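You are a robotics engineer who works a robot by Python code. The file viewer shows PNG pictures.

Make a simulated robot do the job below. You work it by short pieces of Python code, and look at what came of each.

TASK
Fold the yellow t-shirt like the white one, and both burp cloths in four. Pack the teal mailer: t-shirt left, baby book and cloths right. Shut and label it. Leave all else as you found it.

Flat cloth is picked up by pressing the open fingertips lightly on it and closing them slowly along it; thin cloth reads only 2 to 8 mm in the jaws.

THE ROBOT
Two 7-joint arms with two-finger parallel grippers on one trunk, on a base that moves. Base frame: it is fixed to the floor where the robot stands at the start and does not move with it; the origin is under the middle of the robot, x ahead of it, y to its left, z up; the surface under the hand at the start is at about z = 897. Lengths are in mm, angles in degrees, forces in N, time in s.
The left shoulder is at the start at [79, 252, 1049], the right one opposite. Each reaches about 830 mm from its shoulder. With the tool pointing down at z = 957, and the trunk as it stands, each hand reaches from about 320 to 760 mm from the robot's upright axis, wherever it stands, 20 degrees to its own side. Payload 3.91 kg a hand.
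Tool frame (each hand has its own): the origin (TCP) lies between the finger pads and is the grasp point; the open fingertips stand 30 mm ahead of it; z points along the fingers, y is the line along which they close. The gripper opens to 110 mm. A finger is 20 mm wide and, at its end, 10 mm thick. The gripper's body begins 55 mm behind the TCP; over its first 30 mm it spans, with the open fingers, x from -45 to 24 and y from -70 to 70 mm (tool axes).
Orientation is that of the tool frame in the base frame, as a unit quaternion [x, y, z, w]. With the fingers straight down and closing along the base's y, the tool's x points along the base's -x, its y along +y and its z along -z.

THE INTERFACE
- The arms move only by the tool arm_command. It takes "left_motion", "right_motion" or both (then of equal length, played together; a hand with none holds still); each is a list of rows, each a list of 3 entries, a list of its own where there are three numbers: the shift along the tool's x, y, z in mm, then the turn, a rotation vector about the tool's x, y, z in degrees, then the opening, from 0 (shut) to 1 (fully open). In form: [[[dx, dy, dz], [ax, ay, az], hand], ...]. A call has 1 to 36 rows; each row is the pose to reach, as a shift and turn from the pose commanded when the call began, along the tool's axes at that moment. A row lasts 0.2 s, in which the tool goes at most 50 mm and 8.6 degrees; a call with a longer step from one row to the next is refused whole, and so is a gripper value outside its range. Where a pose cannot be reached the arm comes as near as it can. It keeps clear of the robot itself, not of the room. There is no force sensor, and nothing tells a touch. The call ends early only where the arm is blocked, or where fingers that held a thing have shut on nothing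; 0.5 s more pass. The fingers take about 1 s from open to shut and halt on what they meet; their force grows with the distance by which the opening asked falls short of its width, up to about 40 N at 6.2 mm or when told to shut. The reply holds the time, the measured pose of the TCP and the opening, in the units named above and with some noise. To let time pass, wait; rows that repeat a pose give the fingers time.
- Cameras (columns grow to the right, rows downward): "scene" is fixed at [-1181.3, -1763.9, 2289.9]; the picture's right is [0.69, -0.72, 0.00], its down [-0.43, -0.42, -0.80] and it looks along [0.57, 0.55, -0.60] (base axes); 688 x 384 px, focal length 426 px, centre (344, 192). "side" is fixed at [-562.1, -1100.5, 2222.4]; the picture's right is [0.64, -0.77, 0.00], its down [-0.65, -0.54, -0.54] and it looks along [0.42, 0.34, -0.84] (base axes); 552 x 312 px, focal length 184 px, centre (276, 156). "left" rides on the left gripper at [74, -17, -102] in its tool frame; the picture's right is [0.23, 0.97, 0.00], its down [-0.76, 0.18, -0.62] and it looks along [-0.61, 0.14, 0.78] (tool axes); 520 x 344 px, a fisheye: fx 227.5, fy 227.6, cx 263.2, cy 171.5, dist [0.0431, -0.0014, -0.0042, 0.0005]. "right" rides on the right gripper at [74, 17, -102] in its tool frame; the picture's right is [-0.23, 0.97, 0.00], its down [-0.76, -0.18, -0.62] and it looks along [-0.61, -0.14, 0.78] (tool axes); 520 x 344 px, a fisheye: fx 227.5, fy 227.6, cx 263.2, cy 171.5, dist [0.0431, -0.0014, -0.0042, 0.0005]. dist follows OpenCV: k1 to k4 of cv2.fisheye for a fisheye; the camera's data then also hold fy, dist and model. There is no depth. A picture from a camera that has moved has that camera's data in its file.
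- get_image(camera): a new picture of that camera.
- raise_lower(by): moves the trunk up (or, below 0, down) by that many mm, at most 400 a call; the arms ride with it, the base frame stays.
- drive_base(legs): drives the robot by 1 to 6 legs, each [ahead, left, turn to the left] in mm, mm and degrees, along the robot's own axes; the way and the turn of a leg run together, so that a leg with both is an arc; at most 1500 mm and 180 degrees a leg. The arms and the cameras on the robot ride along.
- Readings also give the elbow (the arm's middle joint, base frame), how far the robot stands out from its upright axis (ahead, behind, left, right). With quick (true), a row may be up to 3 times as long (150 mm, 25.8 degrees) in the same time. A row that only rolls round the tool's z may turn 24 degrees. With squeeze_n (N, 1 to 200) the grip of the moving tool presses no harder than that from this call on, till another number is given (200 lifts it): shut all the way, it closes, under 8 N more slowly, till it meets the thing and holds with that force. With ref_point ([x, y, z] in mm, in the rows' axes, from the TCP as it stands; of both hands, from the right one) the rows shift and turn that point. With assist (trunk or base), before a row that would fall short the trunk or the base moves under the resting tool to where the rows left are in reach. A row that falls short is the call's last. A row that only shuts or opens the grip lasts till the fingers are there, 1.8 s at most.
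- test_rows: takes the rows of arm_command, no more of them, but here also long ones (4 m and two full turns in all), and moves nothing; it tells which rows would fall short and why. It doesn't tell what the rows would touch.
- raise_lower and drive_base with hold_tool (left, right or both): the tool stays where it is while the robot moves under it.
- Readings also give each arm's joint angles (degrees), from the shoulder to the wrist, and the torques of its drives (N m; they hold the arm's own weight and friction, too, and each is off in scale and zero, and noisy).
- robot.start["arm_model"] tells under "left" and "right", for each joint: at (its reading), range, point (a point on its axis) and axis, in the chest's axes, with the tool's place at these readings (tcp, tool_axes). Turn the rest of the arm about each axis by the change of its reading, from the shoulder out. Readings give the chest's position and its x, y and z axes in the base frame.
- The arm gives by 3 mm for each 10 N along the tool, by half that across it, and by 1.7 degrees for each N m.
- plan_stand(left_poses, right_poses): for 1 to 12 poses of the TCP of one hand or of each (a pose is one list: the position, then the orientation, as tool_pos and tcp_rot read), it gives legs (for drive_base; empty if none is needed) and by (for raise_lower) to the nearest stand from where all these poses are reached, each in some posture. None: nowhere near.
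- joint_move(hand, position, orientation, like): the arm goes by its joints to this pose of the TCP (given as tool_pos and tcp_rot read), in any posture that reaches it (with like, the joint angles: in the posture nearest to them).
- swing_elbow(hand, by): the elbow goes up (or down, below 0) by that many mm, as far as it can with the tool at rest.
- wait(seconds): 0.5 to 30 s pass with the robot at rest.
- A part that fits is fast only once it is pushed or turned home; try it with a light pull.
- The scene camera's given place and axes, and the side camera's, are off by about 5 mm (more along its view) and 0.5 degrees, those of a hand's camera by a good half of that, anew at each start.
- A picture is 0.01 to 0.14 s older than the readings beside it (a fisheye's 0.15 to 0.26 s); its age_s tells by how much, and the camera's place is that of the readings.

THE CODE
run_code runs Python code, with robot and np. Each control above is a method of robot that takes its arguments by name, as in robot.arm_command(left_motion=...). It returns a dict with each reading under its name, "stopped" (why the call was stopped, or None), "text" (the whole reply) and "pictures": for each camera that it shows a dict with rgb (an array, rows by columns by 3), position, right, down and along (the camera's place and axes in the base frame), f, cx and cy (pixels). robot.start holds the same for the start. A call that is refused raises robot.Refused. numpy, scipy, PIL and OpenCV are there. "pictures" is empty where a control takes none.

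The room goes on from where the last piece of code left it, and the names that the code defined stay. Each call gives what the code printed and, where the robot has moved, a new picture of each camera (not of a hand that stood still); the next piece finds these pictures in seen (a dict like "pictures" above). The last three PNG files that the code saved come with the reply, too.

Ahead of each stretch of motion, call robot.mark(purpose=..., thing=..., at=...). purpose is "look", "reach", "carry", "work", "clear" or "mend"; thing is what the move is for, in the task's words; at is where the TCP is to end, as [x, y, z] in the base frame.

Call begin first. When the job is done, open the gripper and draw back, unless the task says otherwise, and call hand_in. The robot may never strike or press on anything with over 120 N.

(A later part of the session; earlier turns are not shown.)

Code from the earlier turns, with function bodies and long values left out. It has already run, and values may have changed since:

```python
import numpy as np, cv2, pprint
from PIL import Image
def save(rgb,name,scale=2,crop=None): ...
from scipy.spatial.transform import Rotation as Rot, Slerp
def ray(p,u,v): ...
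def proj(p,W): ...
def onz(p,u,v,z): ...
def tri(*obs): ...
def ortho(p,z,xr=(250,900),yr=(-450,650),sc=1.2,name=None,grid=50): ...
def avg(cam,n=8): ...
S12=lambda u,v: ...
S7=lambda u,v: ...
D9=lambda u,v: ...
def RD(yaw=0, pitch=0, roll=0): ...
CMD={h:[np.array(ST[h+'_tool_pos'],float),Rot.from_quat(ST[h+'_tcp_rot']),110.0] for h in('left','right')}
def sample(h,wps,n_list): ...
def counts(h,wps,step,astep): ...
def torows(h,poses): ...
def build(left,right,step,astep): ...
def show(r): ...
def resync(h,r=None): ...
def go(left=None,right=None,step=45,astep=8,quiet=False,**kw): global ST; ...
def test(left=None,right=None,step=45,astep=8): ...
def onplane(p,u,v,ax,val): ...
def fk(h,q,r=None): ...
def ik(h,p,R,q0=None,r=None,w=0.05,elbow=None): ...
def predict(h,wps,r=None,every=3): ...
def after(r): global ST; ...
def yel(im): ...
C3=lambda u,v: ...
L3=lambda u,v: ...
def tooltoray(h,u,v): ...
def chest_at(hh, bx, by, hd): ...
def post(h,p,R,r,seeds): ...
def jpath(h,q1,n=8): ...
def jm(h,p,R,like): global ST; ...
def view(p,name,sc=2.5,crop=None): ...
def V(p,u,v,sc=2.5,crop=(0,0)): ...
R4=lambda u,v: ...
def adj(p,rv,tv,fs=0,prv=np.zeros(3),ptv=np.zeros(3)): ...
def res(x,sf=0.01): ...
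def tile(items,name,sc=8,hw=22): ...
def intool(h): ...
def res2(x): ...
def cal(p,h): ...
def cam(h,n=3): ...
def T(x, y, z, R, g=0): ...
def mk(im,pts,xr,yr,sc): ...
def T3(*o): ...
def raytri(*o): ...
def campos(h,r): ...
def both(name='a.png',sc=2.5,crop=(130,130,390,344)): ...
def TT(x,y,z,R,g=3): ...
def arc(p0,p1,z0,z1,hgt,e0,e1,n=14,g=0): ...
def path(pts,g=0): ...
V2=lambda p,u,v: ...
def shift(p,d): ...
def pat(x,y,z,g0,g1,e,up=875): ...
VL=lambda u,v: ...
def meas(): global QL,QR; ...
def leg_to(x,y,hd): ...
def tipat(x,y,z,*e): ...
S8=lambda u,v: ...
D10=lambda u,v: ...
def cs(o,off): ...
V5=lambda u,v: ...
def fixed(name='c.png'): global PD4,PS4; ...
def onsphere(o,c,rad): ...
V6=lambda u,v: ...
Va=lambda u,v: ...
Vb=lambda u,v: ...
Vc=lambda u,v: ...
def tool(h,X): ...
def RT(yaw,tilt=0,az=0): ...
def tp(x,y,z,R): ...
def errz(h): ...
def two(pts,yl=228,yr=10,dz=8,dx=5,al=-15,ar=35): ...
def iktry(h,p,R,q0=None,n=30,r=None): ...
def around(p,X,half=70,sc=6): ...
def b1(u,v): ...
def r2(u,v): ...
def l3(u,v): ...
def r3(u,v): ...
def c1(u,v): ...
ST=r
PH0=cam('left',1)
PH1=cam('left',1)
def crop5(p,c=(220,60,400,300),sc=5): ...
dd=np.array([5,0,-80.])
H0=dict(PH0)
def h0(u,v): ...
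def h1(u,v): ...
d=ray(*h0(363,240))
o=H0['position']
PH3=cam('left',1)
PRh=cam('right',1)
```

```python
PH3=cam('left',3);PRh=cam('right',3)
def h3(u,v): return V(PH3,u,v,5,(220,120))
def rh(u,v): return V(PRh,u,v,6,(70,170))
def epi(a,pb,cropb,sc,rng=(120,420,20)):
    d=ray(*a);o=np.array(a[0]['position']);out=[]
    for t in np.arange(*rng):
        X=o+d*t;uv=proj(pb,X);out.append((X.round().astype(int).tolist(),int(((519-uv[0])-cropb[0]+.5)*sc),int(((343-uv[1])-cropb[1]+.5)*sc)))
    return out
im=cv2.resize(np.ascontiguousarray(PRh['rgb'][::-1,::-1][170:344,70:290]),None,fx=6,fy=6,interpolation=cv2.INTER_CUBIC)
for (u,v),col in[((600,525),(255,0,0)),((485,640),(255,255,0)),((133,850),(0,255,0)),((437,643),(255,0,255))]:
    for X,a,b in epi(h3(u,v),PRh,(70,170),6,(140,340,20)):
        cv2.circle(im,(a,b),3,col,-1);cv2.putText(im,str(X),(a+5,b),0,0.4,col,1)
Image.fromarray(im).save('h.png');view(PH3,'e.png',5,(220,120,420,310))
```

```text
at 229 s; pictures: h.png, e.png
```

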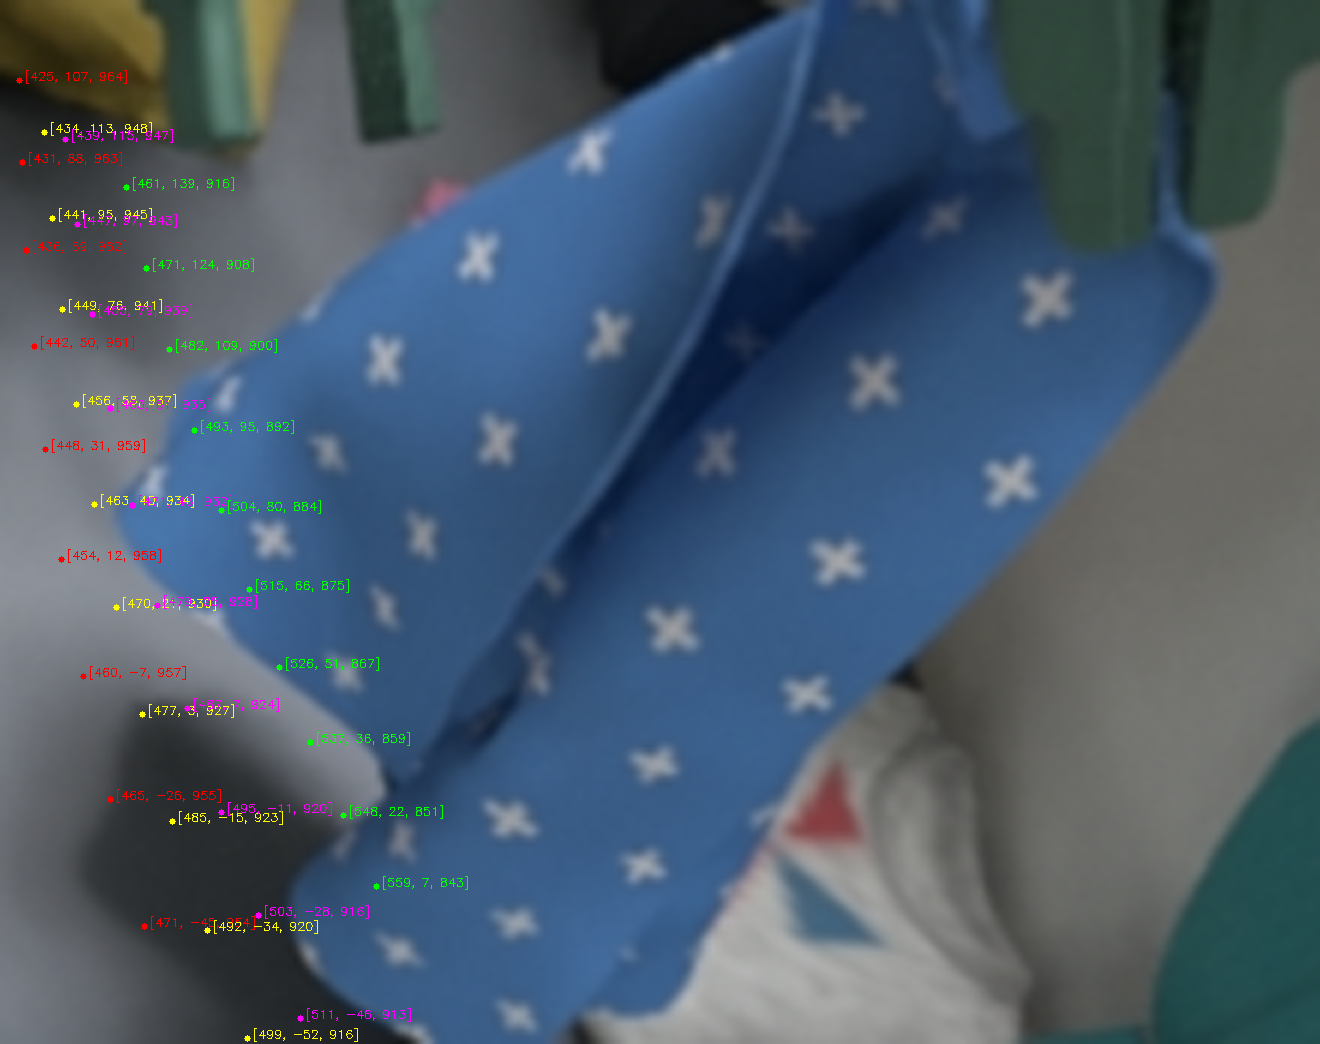

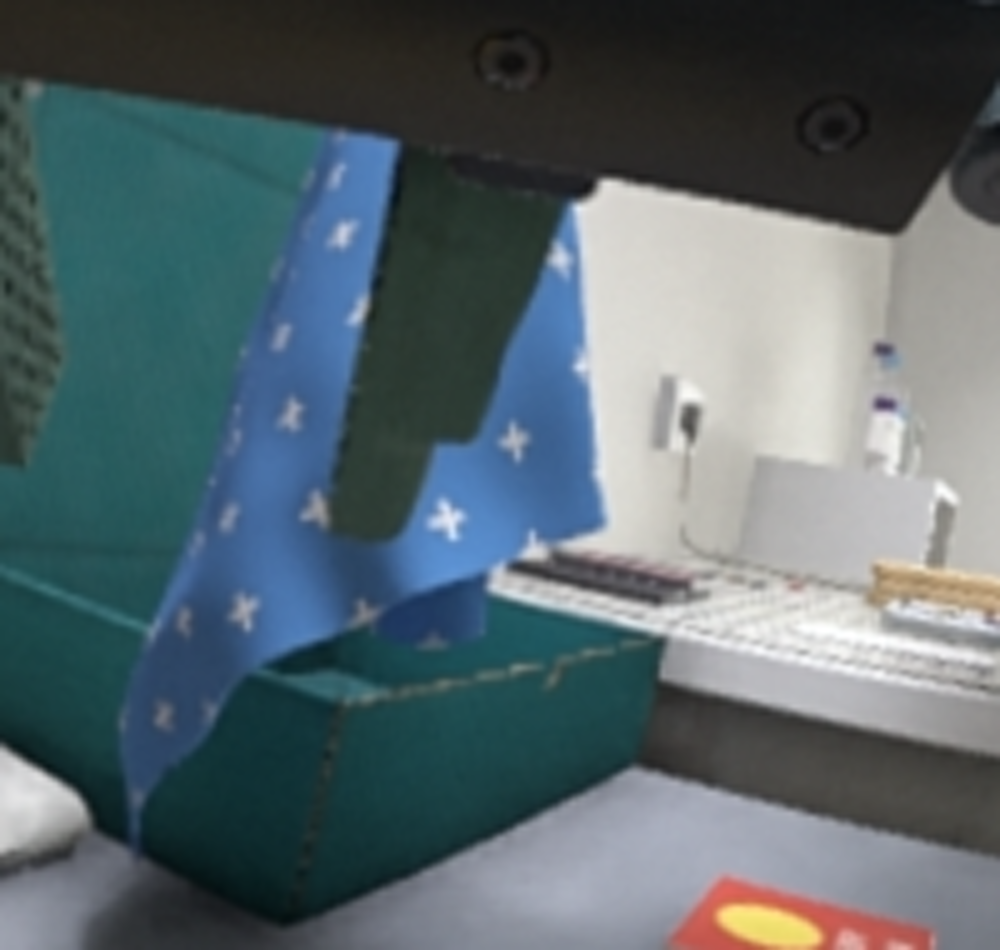

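```python
R0=RT(88,56,14)*Rot.from_euler('z',-85,degrees=True)
w=[(*tp(535,0,1130,R0),0)]
predict('right',w,every=4);test(None,w)
go(None,w)
PH4=cam('left',1);PRh=cam('right',1);view(PH4,'e.png',5,(200,120,400,310));view(PRh,'f.png',2)
```

```text
0 [ 498.  -19. 1148.] err 0.0 0.0 [98, 19, -77, 119, 37, -94, -4] elbow [ 371. -356. 1198.] wrist [ 352.  -55. 1265.]
4 [ 503.  -14. 1148.] err 0.0 0.0 [106, 19, -85, 118, 39, -89, -29] elbow [ 373. -356. 1236.] wrist [ 354.  -49. 1260.]
8 [ 508.   -9. 1147.] err 0.0 0.0 [113, 18, -93, 117, 41, -84, -54] elbow [ 370. -353. 1272.] wrist [ 356.  -45. 1255.]
10 [ 511.   -6. 1147.] err 0.0 0.0 [116, 18, -97, 116, 42, -80, -66] elbow [ 368. -350. 1289.] wrist [ 358.  -44. 1253.]
11 rows: every row is in reach
left [466.2, 141.6, 980.4] err [-0.3  0.  -0.5] ang 0.2 grip 40.0 elbow [124.2, 346.1, 925.1] q [24, 22, -4, 121, 61, -77, -33]
right [510.8, -6.5, 1145.1] err [-0.1 -0.5 -1.7] ang 0.3 grip 2.5 elbow [369.0, -350.0, 1288.0] q [116, 18, -97, 116, 42, -81, -66]
t 231.4 stopped None chest [28.7, -25.8, 1232.4] out [520.0, 280.0, 440.0, 380.0]
at 232 s; pictures: scene, right, side, e.png, f.png
```

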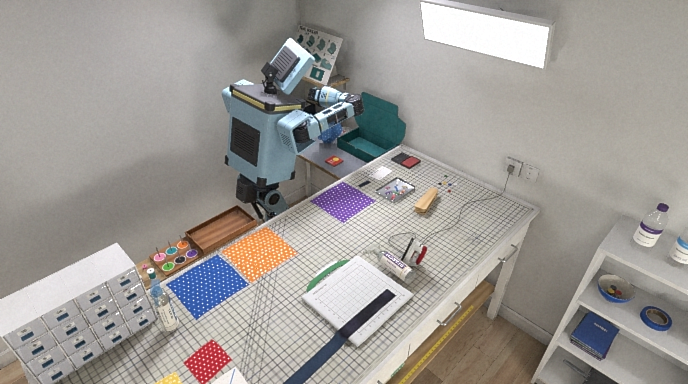

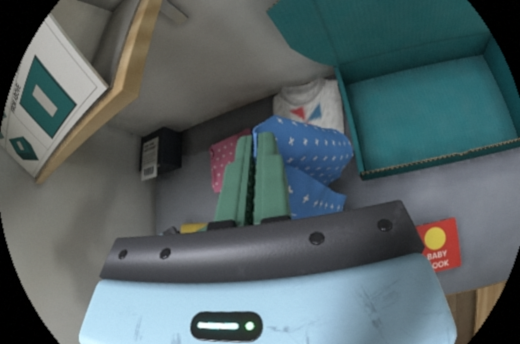

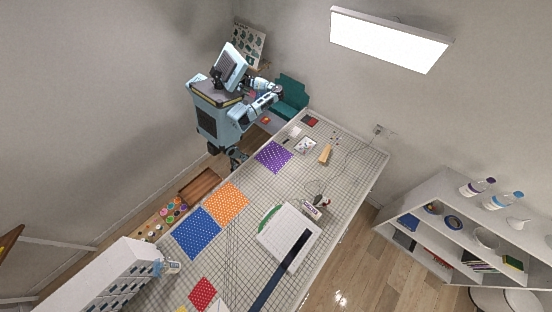

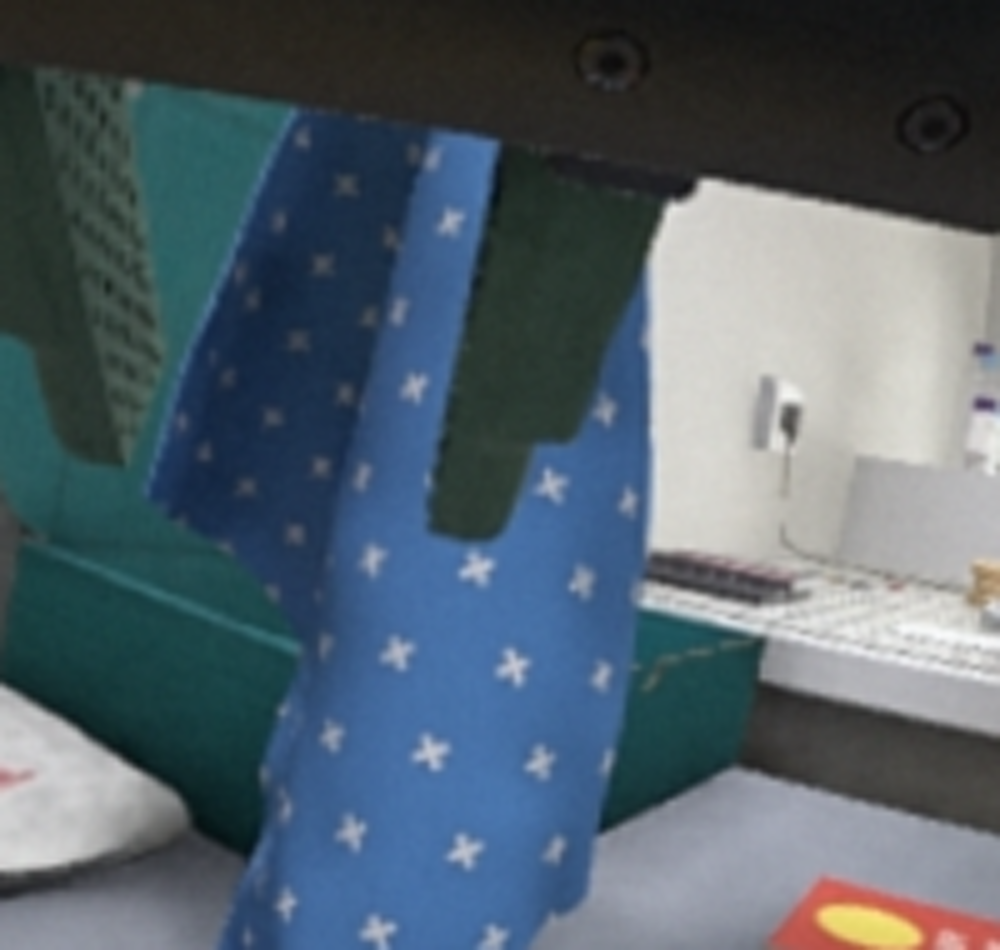

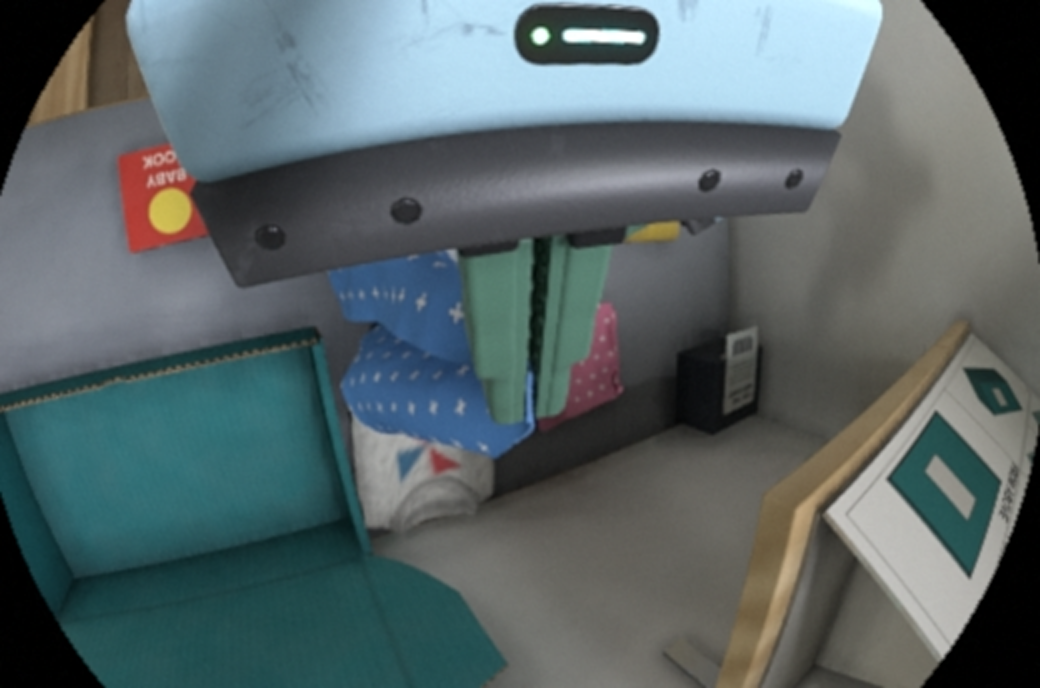

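```python
PH4=cam('left',2);PRh=cam('right',2)
view(PH4,'e.png',4,(180,120,400,344))
def h4(u,v): return V(PH4,u,v,5,(200,120))
im=cv2.resize(np.ascontiguousarray(PRh['rgb'][::-1,::-1][110:250,150:290]),None,fx=8,fy=8,interpolation=cv2.INTER_CUBIC)
PRs=dict(PRh);PRs['position']=np.array(PRh['position'])-[8,-7,9]
for (u,v),col in[((148,497),(255,0,0)),((300,640),(255,255,0)),((293,112),(0,255,0))]:
    for X,a,b in epi(h4(u,v),PRs,(150,110),8,(160,340,20)):
        cv2.circle(im,(a,b),3,col,-1);cv2.putText(im,str(X),(a+5,b),0,0.45,col,1)
Image.fromarray(im).save('h.png');fixed('g.png')
```

```text
at 235 s; pictures: e.png, h.png, g.png
```

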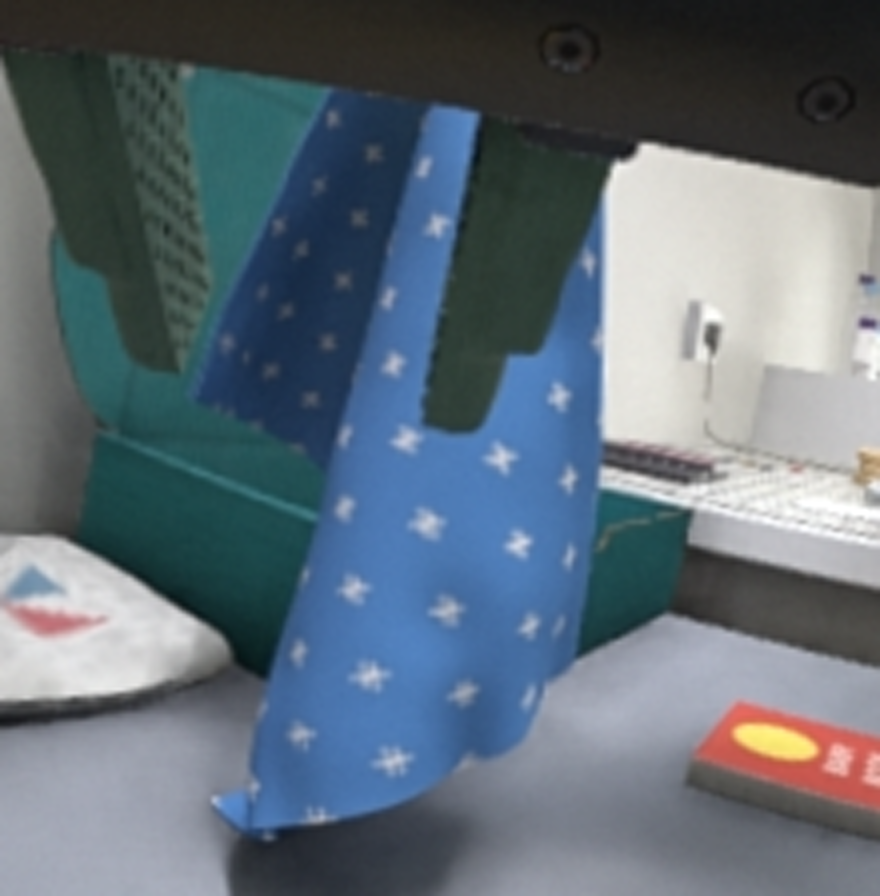

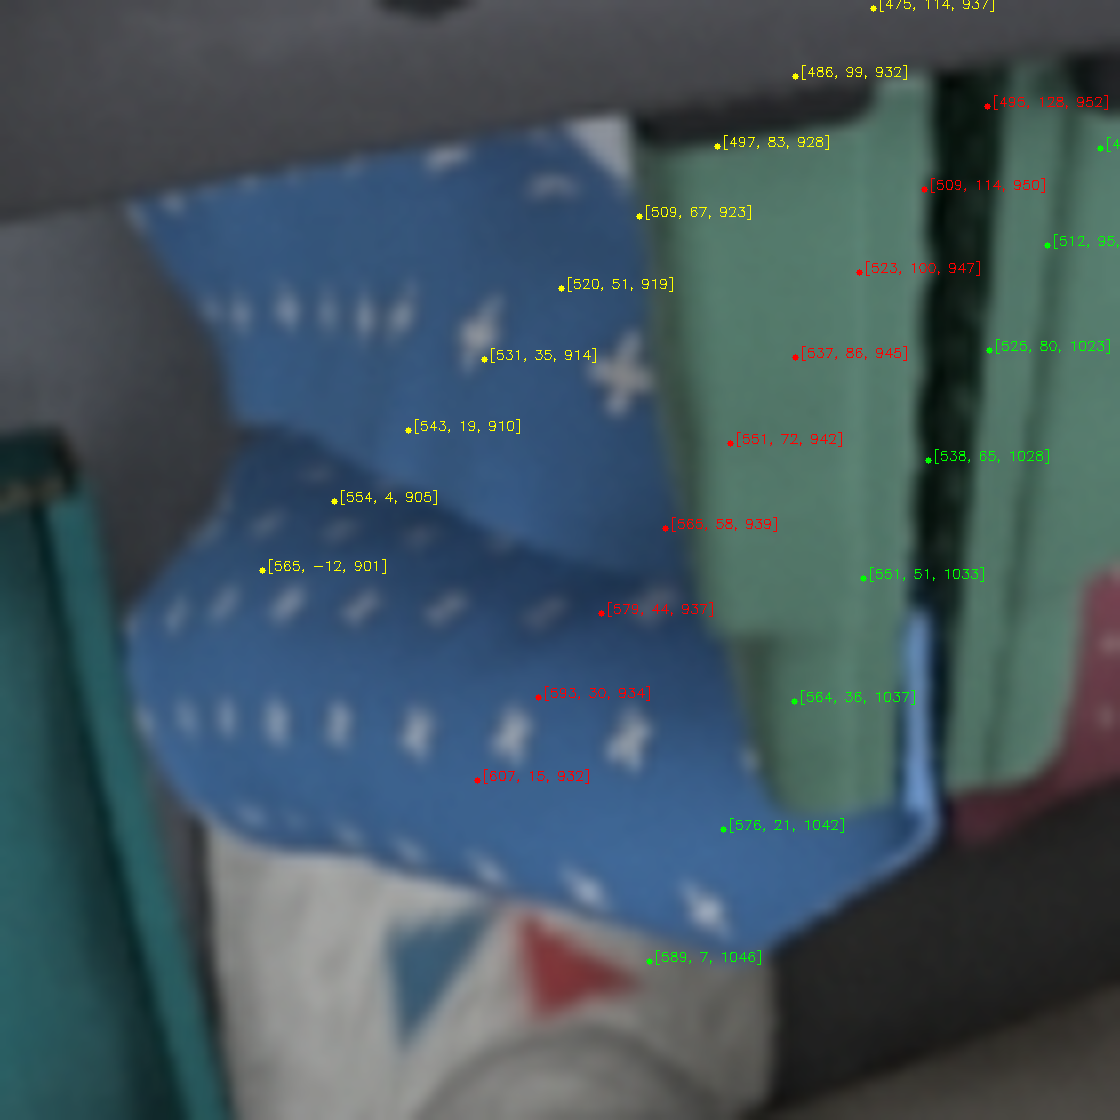

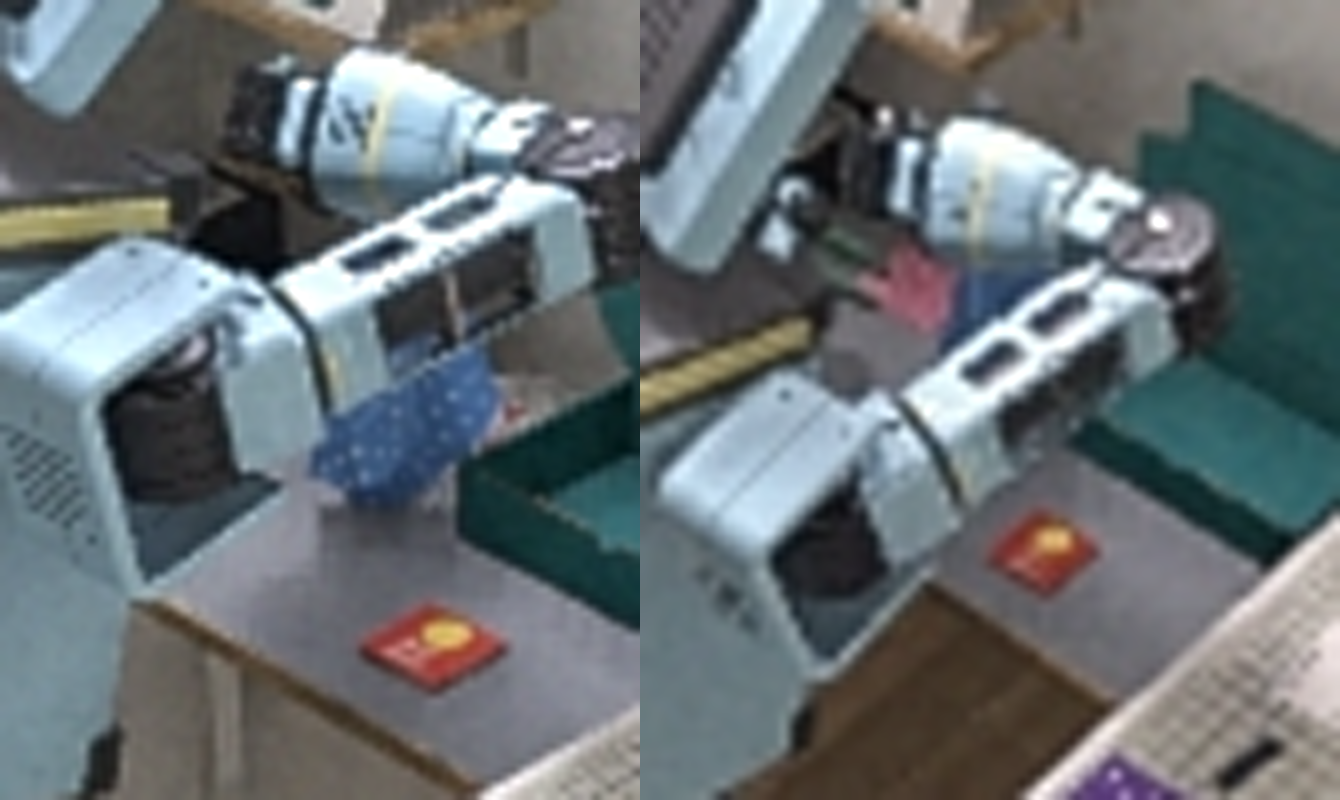

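```python
PH4=cam('left',1);view(PH4,'e.png',5,(200,120,400,310))
robot.mark(purpose='reach',thing='blue burp cloth',at=[585,45,955])
w=[(*tp(572,92,955,RD(-72,56)),45,5)]
predict('left',w,every=2)
go(w)
PH5=cam('left',1);view(PH5,'f.png',5,(200,120,400,310));PRh=cam('right',1);view(PRh,'g.png',4,(130,100,390,280))
```

```text
0 [486. 136. 979.] err 0.0 0.0 [28, 21, -6, 116, 63, -78, -36] elbow [147. 343. 930.] wrist [ 408.  276. 1081.]
2 [525. 126. 975.] err 0.0 0.0 [36, 20, -9, 104, 67, -80, -43] elbow [191. 334. 945.] wrist [ 461.  272. 1079.]
4 [564. 116. 972.] err 0.0 0.0 [45, 17, -12, 91, 69, -82, -50] elbow [233. 320. 966.] wrist [ 516.  265. 1078.]
left [563.7, 114.9, 971.4] err [-0.6 -0.8 -0.4] ang 0.0 grip 46.1 elbow [233.0, 322.1, 967.2] q [45, 18, -13, 91, 70, -82, -50]
right [510.7, -6.5, 1145.4] err [-0.2 -0.5 -1.4] ang 0.2 grip 2.5 elbow [367.8, -352.1, 1288.2] q [116, 18, -97, 116, 42, -80, -66]
t 236.5 stopped None chest [28.4, -25.7, 1232.6] out [590.0, 280.0, 410.0, 390.0]
at 237 s; pictures: scene, left, side, e.png, f.png, g.png
```

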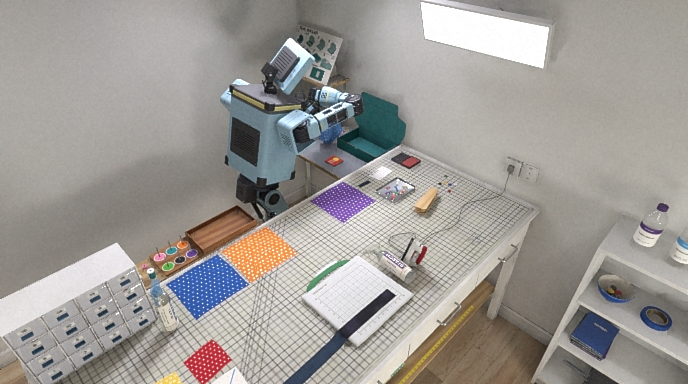

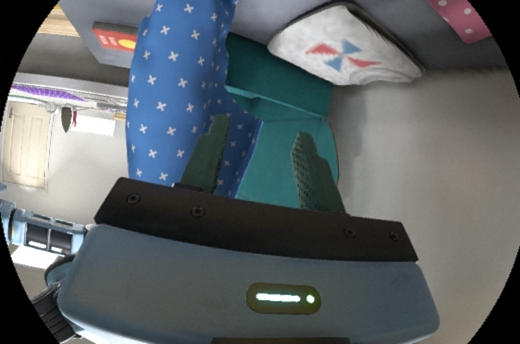

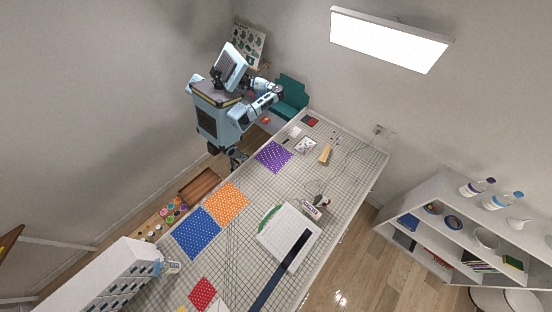

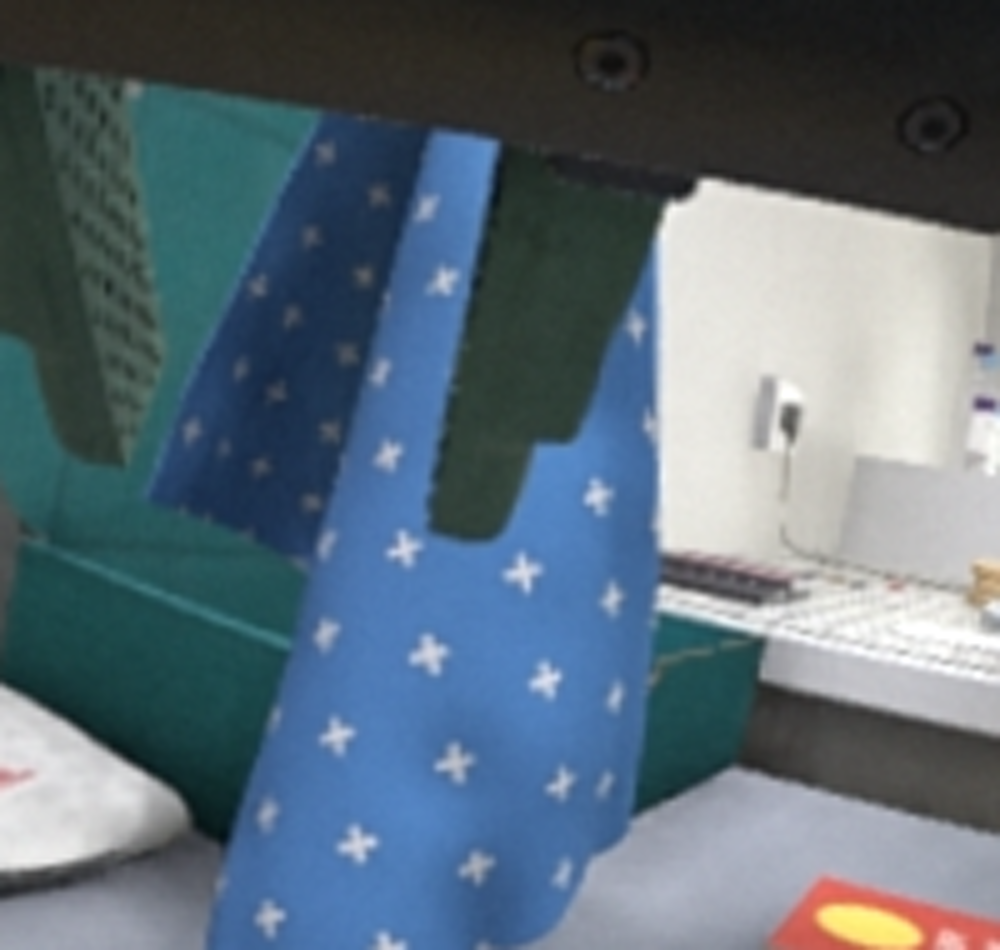

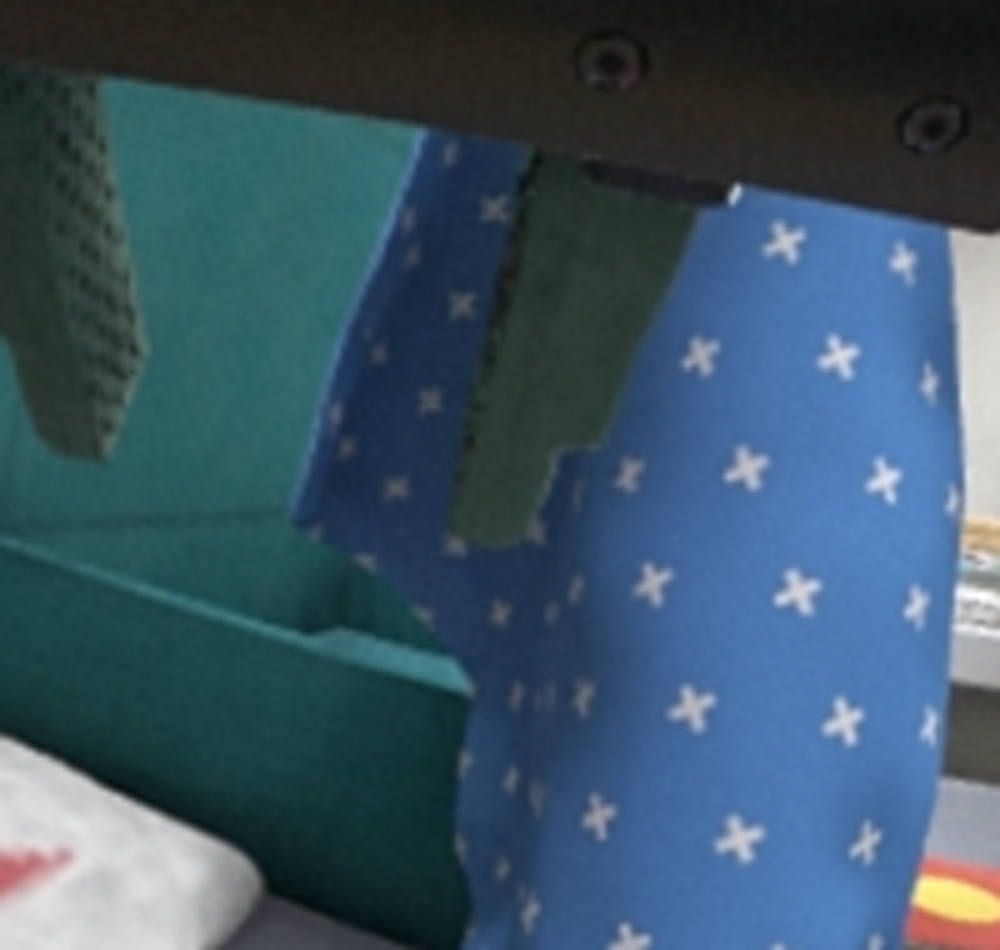

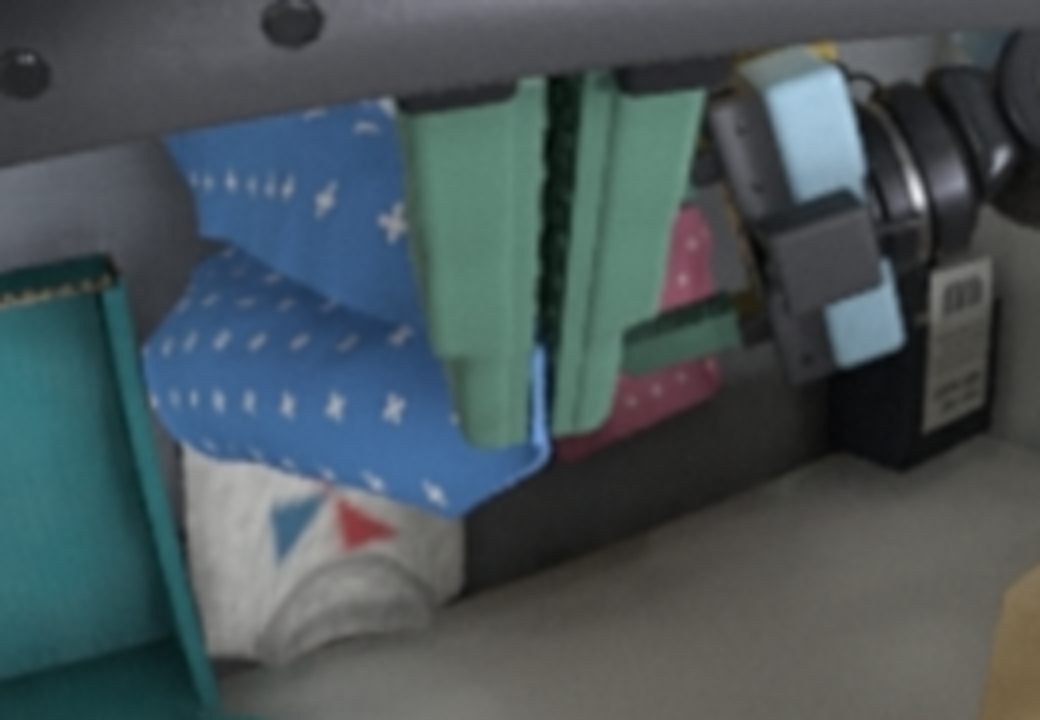

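```python
def h5(u,v): return V(PH5,u,v,5,(200,120))
print('C2',tri(h4(148,500),h5(293,520)))
print('xa',tri(h4(192,430),h5(335,412)),'xb',tri(h4(222,447),h5(346,447)),'xc',tri(h4(262,467),h5(397,488)),'xd',tri(h4(275,392),h5(430,401)))
print('e1',tri(h4(183,513),h5(316,533)),'e2',tri(h4(210,522),h5(367,563)))
ims=[crop5(cam('left',1),(230,140,330,260)) for i in range(3)]
Image.fromarray(np.hstack(ims)).save('e.png')
```

```text
C2 (array([595.2,  27.2, 932.7]), [0.2, 0.2])
xa (array([595.8,  14.9, 953.9]), [0.8, 0.8]) xb (array([598.2,  -1.4, 947.8]), [1.3, 1.3]) xc (array([585.8,  -5.4, 942.9]), [3.1, 3.1]) xd (array([579.8,   2.5, 964.1]), [3.7, 3.7])
e1 (array([595.9,  12. , 929.1]), [0.6, 0.6]) e2 (array([581.7,  16.7, 928.3]), [2.2, 2.2])
at 237 s; pictures: e.png
```

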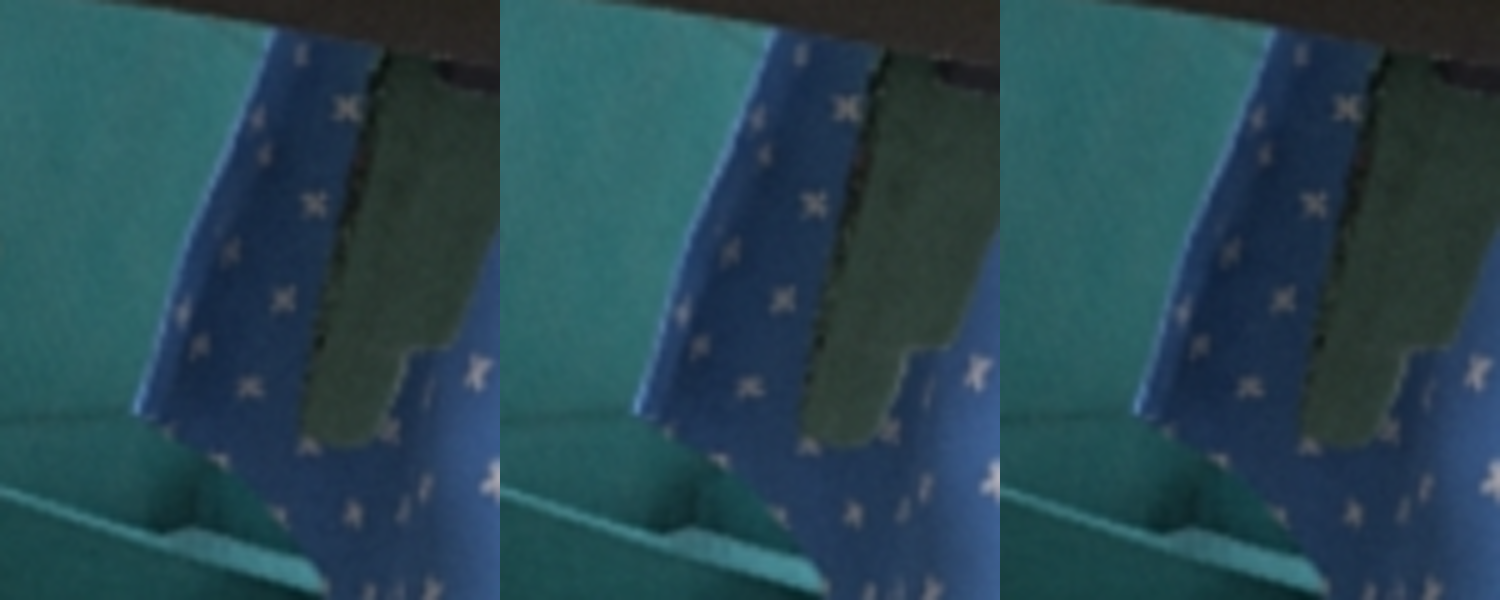

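```python
Rc=RD(-77,56)
w=[(*tp(590,48,948,Rc),36,3),(*tp(598,11,936,Rc),36,4)]
go(w)
PH6=cam('left',1);view(PH6,'f.png',6,(190,130,350,290));PRh=cam('right',1);view(PRh,'g.png',4,(130,100,390,280))
```

```text
left [592.4, 34.9, 951.2] err [-0.  -0.3 -1.6] ang 0.3 grip 36.1 elbow [268.8, 270.0, 981.0] q [52, 9, -20, 77, 67, -78, -56]
right [511.0, -6.8, 1145.3] err [ 0.1 -0.8 -1.5] ang 0.2 grip 2.5 elbow [367.8, -352.1, 1288.2] q [116, 18, -97, 116, 42, -80, -66]
t 238.8 stopped None chest [28.8, -26.0, 1232.6] out [620.0, 280.0, 360.0, 390.0]
at 239 s; pictures: scene, left, side, f.png, g.png
```

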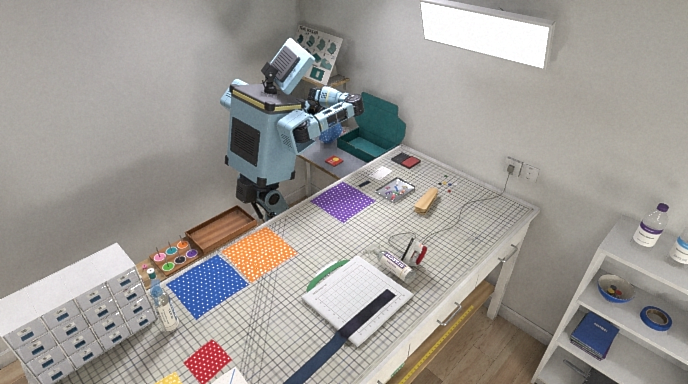

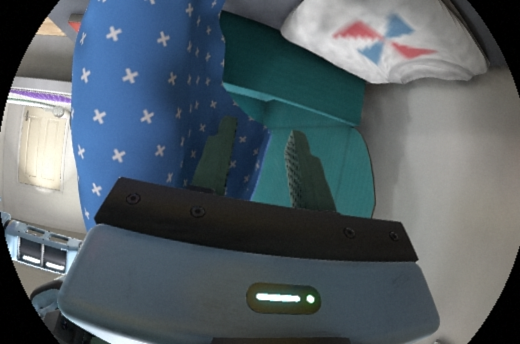

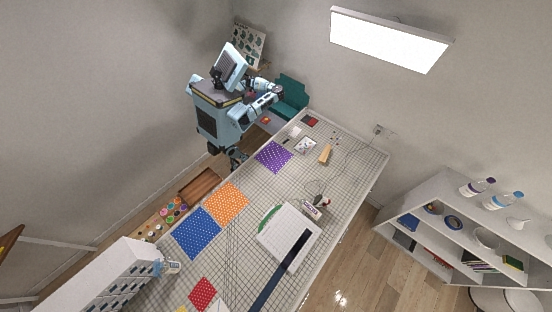

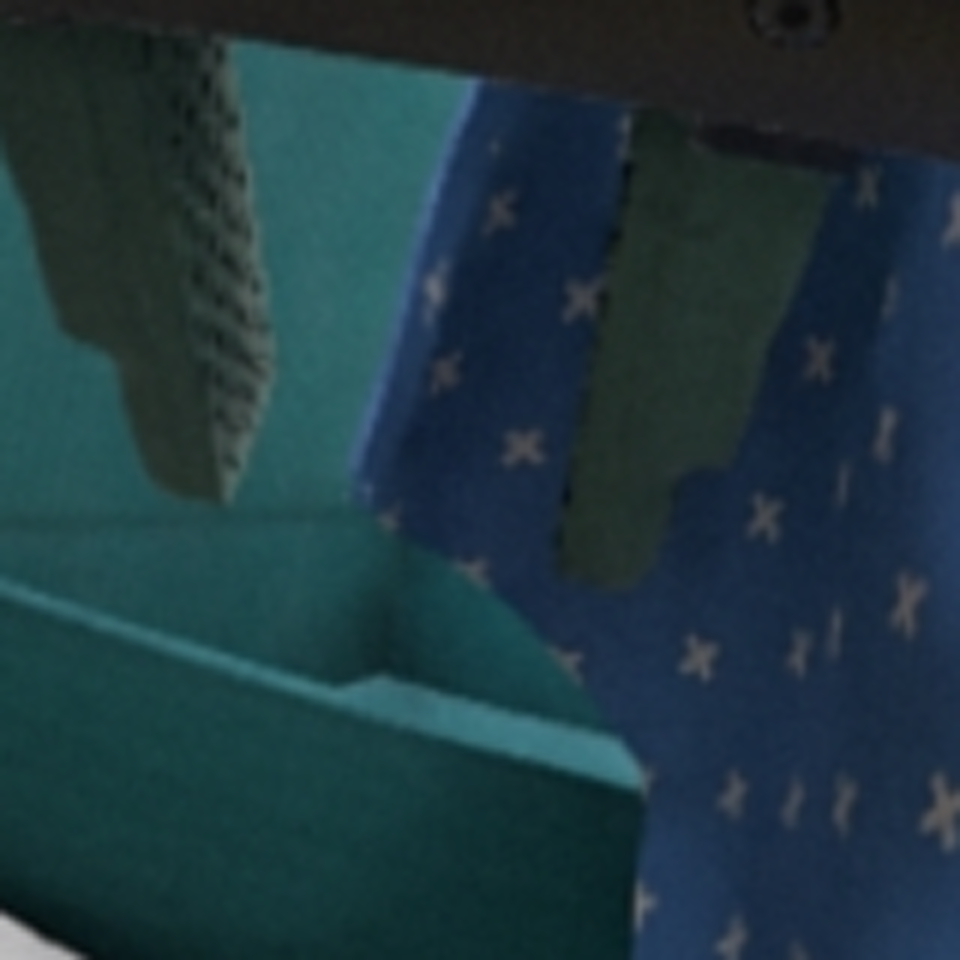

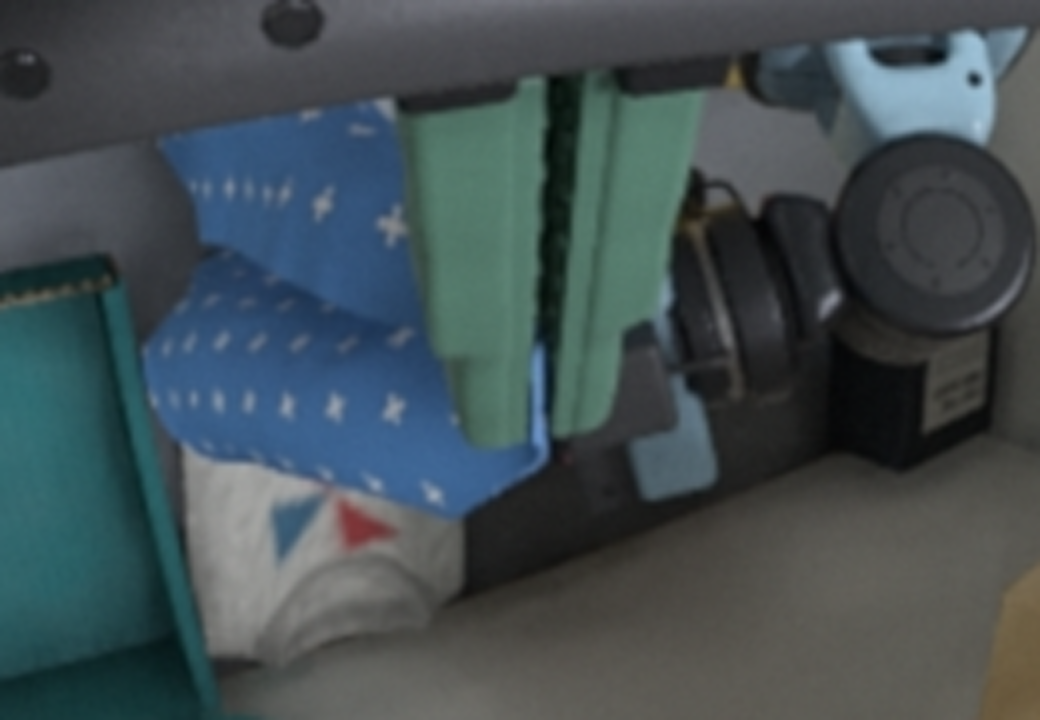

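```python
def h6(u,v): return V(PH6,u,v,6,(190,130))
for n,o in[('C2',(h4(148,500),h5(293,520),h6(352,490))),('C2b',(h5(293,520),h6(352,490))),('C2c',(h4(148,500),h6(352,490))),('xa',(h4(192,430),h5(335,412),h6(436,290))),('xab',(h5(335,412),h6(436,290))),('xb',(h5(346,447),h6(445,370))),('xc',(h5(397,488),h6(523,447))),('e1',(h5(316,533),h6(390,520))),('e2',(h5(367,563),h6(473,570)))]:
    X,e=tri(*o);print(n,X,e,tool('left',X).round())
```

```text
C2 [596.6  25.7 932.4] [0.2, 0.7, 0.7] [11.  2. 20.]
C2b [600.3  16.6 931. ] [0.6, 0.6] [ 7.  4. 29.]
C2c [597.8  24.5 932.3] [0.0, 0.0] [10.  3. 21.]
xa [595.9  15.  954.2] [1.2, 0.4, 0.8] [-13.  -1.  16.]
xab [595.6  16.3 954.8] [0.3, 0.3] [-12.  -1.  15.]
xb [601.   -7.9 946. ] [0.2, 0.2] [-19.  -1.  40.]
xc [595.5 -33.1 936.7] [0.4, 0.4] [-24. -12.  65.]
e1 [603.6  -6.  925.5] [0.5, 0.5] [-1.  2. 51.]
e2 [597.8 -28.5 917.8] [0.8, 0.8] [-6. -9. 72.]
at 239 s; pictures: none, as the robot has not moved
```

```python
p=CMD['left'][0]+Rc.apply([3,1,15])
go([(p,Rc,30,2),(p,Rc,0,5),(p,Rc,0,1)])
PH7=cam('left',1);view(PH7,'f.png',6,(190,130,350,290))
```

```text
left [595.8, 25.0, 940.9] err [ 0.  0. -1.] ang 0.3 grip 2.0 elbow [270.0, 262.9, 980.9] q [52, 8, -20, 75, 66, -76, -57]
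right [511.0, -6.7, 1145.4] err [ 0.1 -0.7 -1.4] ang 0.2 grip 2.5 elbow [367.8, -352.1, 1288.2] q [116, 18, -97, 116, 42, -80, -66]
t 241.0 stopped None chest [28.7, -25.8, 1232.6] out [620.0, 280.0, 350.0, 390.0]
at 241 s; pictures: scene, left, side, f.png
```

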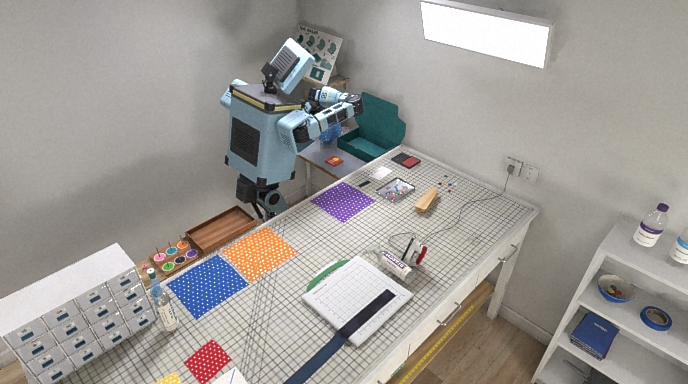

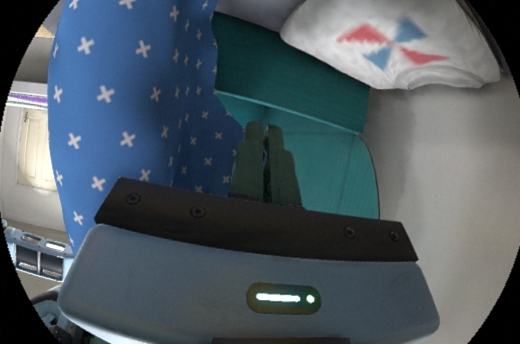

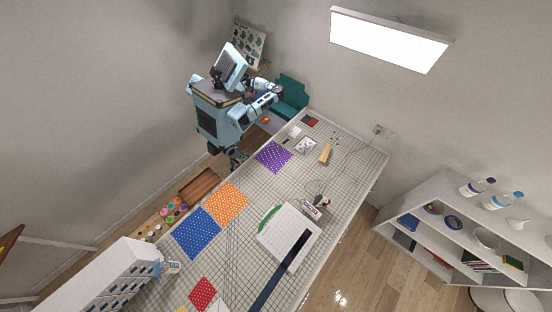

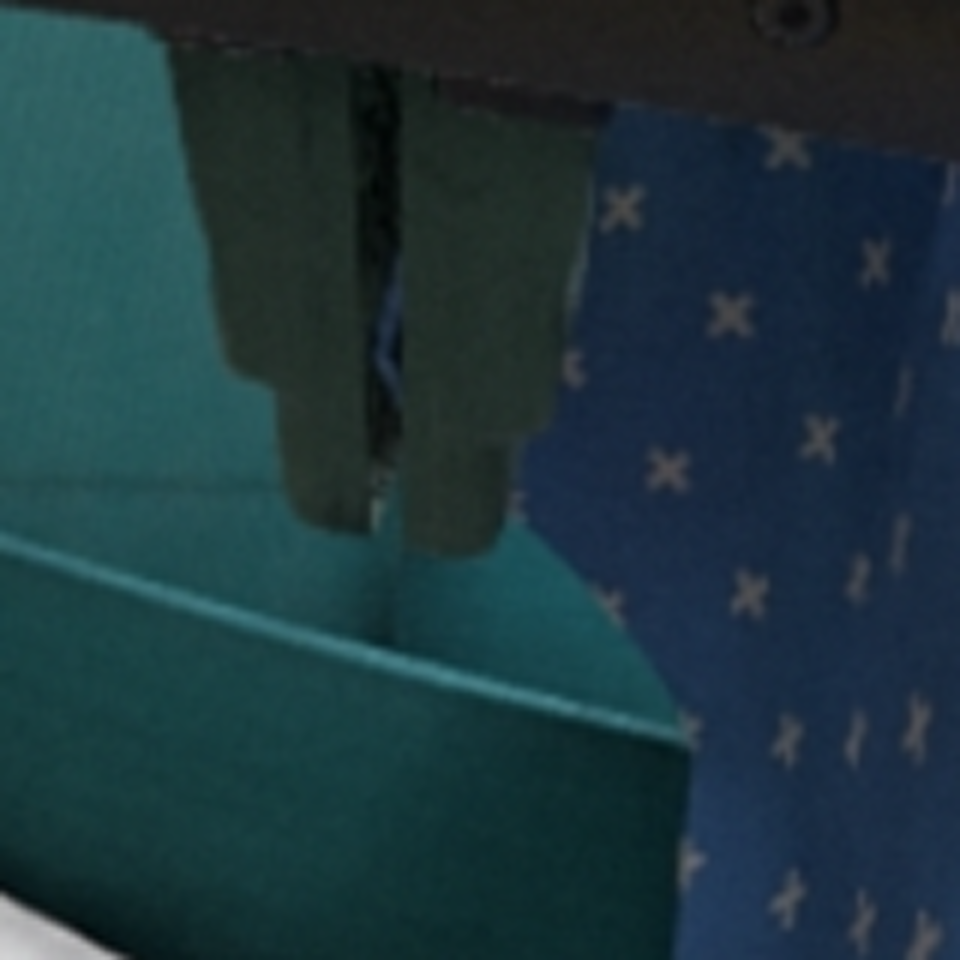

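```python
wl=[(*tp(585,90,960,RT(-82,52,-58)),0,4),(*tp(570,155,1015,RT(-87,50,-35)),0,4),(*tp(560,185,1080,RT(-90,50,-15)),0,4)]
wr=[(*tp(545,-5,1125,RT(198,56,22)),0,4),(*tp(555,-8,1110,RT(203,55,32)),0,4),(*tp(565,-10,1089,RT(208,55,40)),0,4)]
wl2=[(*tp(520,185,1000,RT(-90,42,-15)),0),(*tp(450,185,915,RT(-90,28,-15)),0),(*tp(545,185,830,RT(-90,5,-15)),0)]
wr2=[(*tp(525,-10,1009,RT(205,45,42)),0),(*tp(455,-10,924,RT(195,32,50)),0),(*tp(550,-10,839,RT(185,25,80)),0)]
predict('left',wl+wl2,every=3);predict('right',wr+wr2,every=3);test(wl+wl2,wr+wr2)
```

```text
0 [590.  46. 951.] err 0.0 0.0 [50, 11, -20, 82, 64, -76, -56] elbow [260. 281. 975.] wrist [ 544.  194. 1062.]
3 [572. 110. 978.] err 0.0 0.0 [45, 20, -18, 98, 58, -75, -55] elbow [229. 331. 967.] wrist [ 493.  237. 1095.]
6 [ 556.  154. 1020.] err 0.0 0.0 [43, 27, -18, 112, 48, -78, -52] elbow [217. 368. 976.] wrist [ 447.  248. 1143.]
9 [ 544.  180. 1067.] err 0.0 0.0 [47, 31, -20, 121, 39, -85, -50] elbow [226. 388. 996.] wrist [ 414.  240. 1191.]
12 [ 519.  191. 1061.] err 0.0 0.0 [47, 34, -23, 127, 33, -92, -48] elbow [ 220.  401. 1001.] wrist [ 387.  226. 1193.]
15 [458. 189. 968.] err 0.0 0.0 [36, 36, -27, 130, 32, -95, -45] elbow [172. 411. 978.] wrist [ 359.  216. 1128.]
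18 [507. 187. 887.] err 0.0 0.0 [46, 28, -34, 103, 36, -100, -53] elbow [225. 366. 980.] wrist [ 467.  198. 1072.]
19 [542. 186. 860.] err 0.0 0.0 [53, 22, -36, 85, 37, -100, -58] elbow [260. 336. 993.] wrist [ 526.  190. 1049.]
0 [ 514.   -8. 1146.] err 0.0 0.0 [117, 19, -98, 117, 42, -77, -71] elbow [ 366. -357. 1293.] wrist [ 362.  -52. 1251.]
3 [ 522.  -14. 1142.] err 0.0 0.0 [120, 22, -102, 117, 42, -67, -87] elbow [ 358. -376. 1304.] wrist [ 376.  -73. 1248.]
6 [ 531.  -19. 1131.] err 0.0 0.0 [118, 26, -102, 116, 43, -58, -92] elbow [ 353. -397. 1292.] wrist [ 395.  -96. 1239.]
9 [ 540.  -23. 1117.] err 0.0 0.0 [116, 29, -103, 114, 43, -49, -97] elbow [ 350. -412. 1280.] wrist [ 414. -115. 1226.]
12 [ 528.  -25. 1068.] err 0.0 0.0 [113, 29, -106, 113, 46, -45, -99] elbow [ 352. -413. 1261.] wrist [ 418. -120. 1190.]
15 [466. -23. 976.] err 0.0 0.0 [106, 26, -109, 115, 51, -50, -92] elbow [ 360. -397. 1223.] wrist [ 389. -104. 1130.]
18 [513. -22. 894.] err 0.0 0.0 [96, 20, -106, 90, 79, -45, -115] elbow [ 365. -366. 1170.] wrist [ 482. -100. 1064.]
19 [548. -22. 866.] err 0.0 0.0 [90, 16, -101, 73, 91, -49, -130] elbow [ 365. -339. 1139.] wrist [ 534. -102. 1038.]
20 rows: every row is in reach
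at 241 s; pictures: scene, side
```

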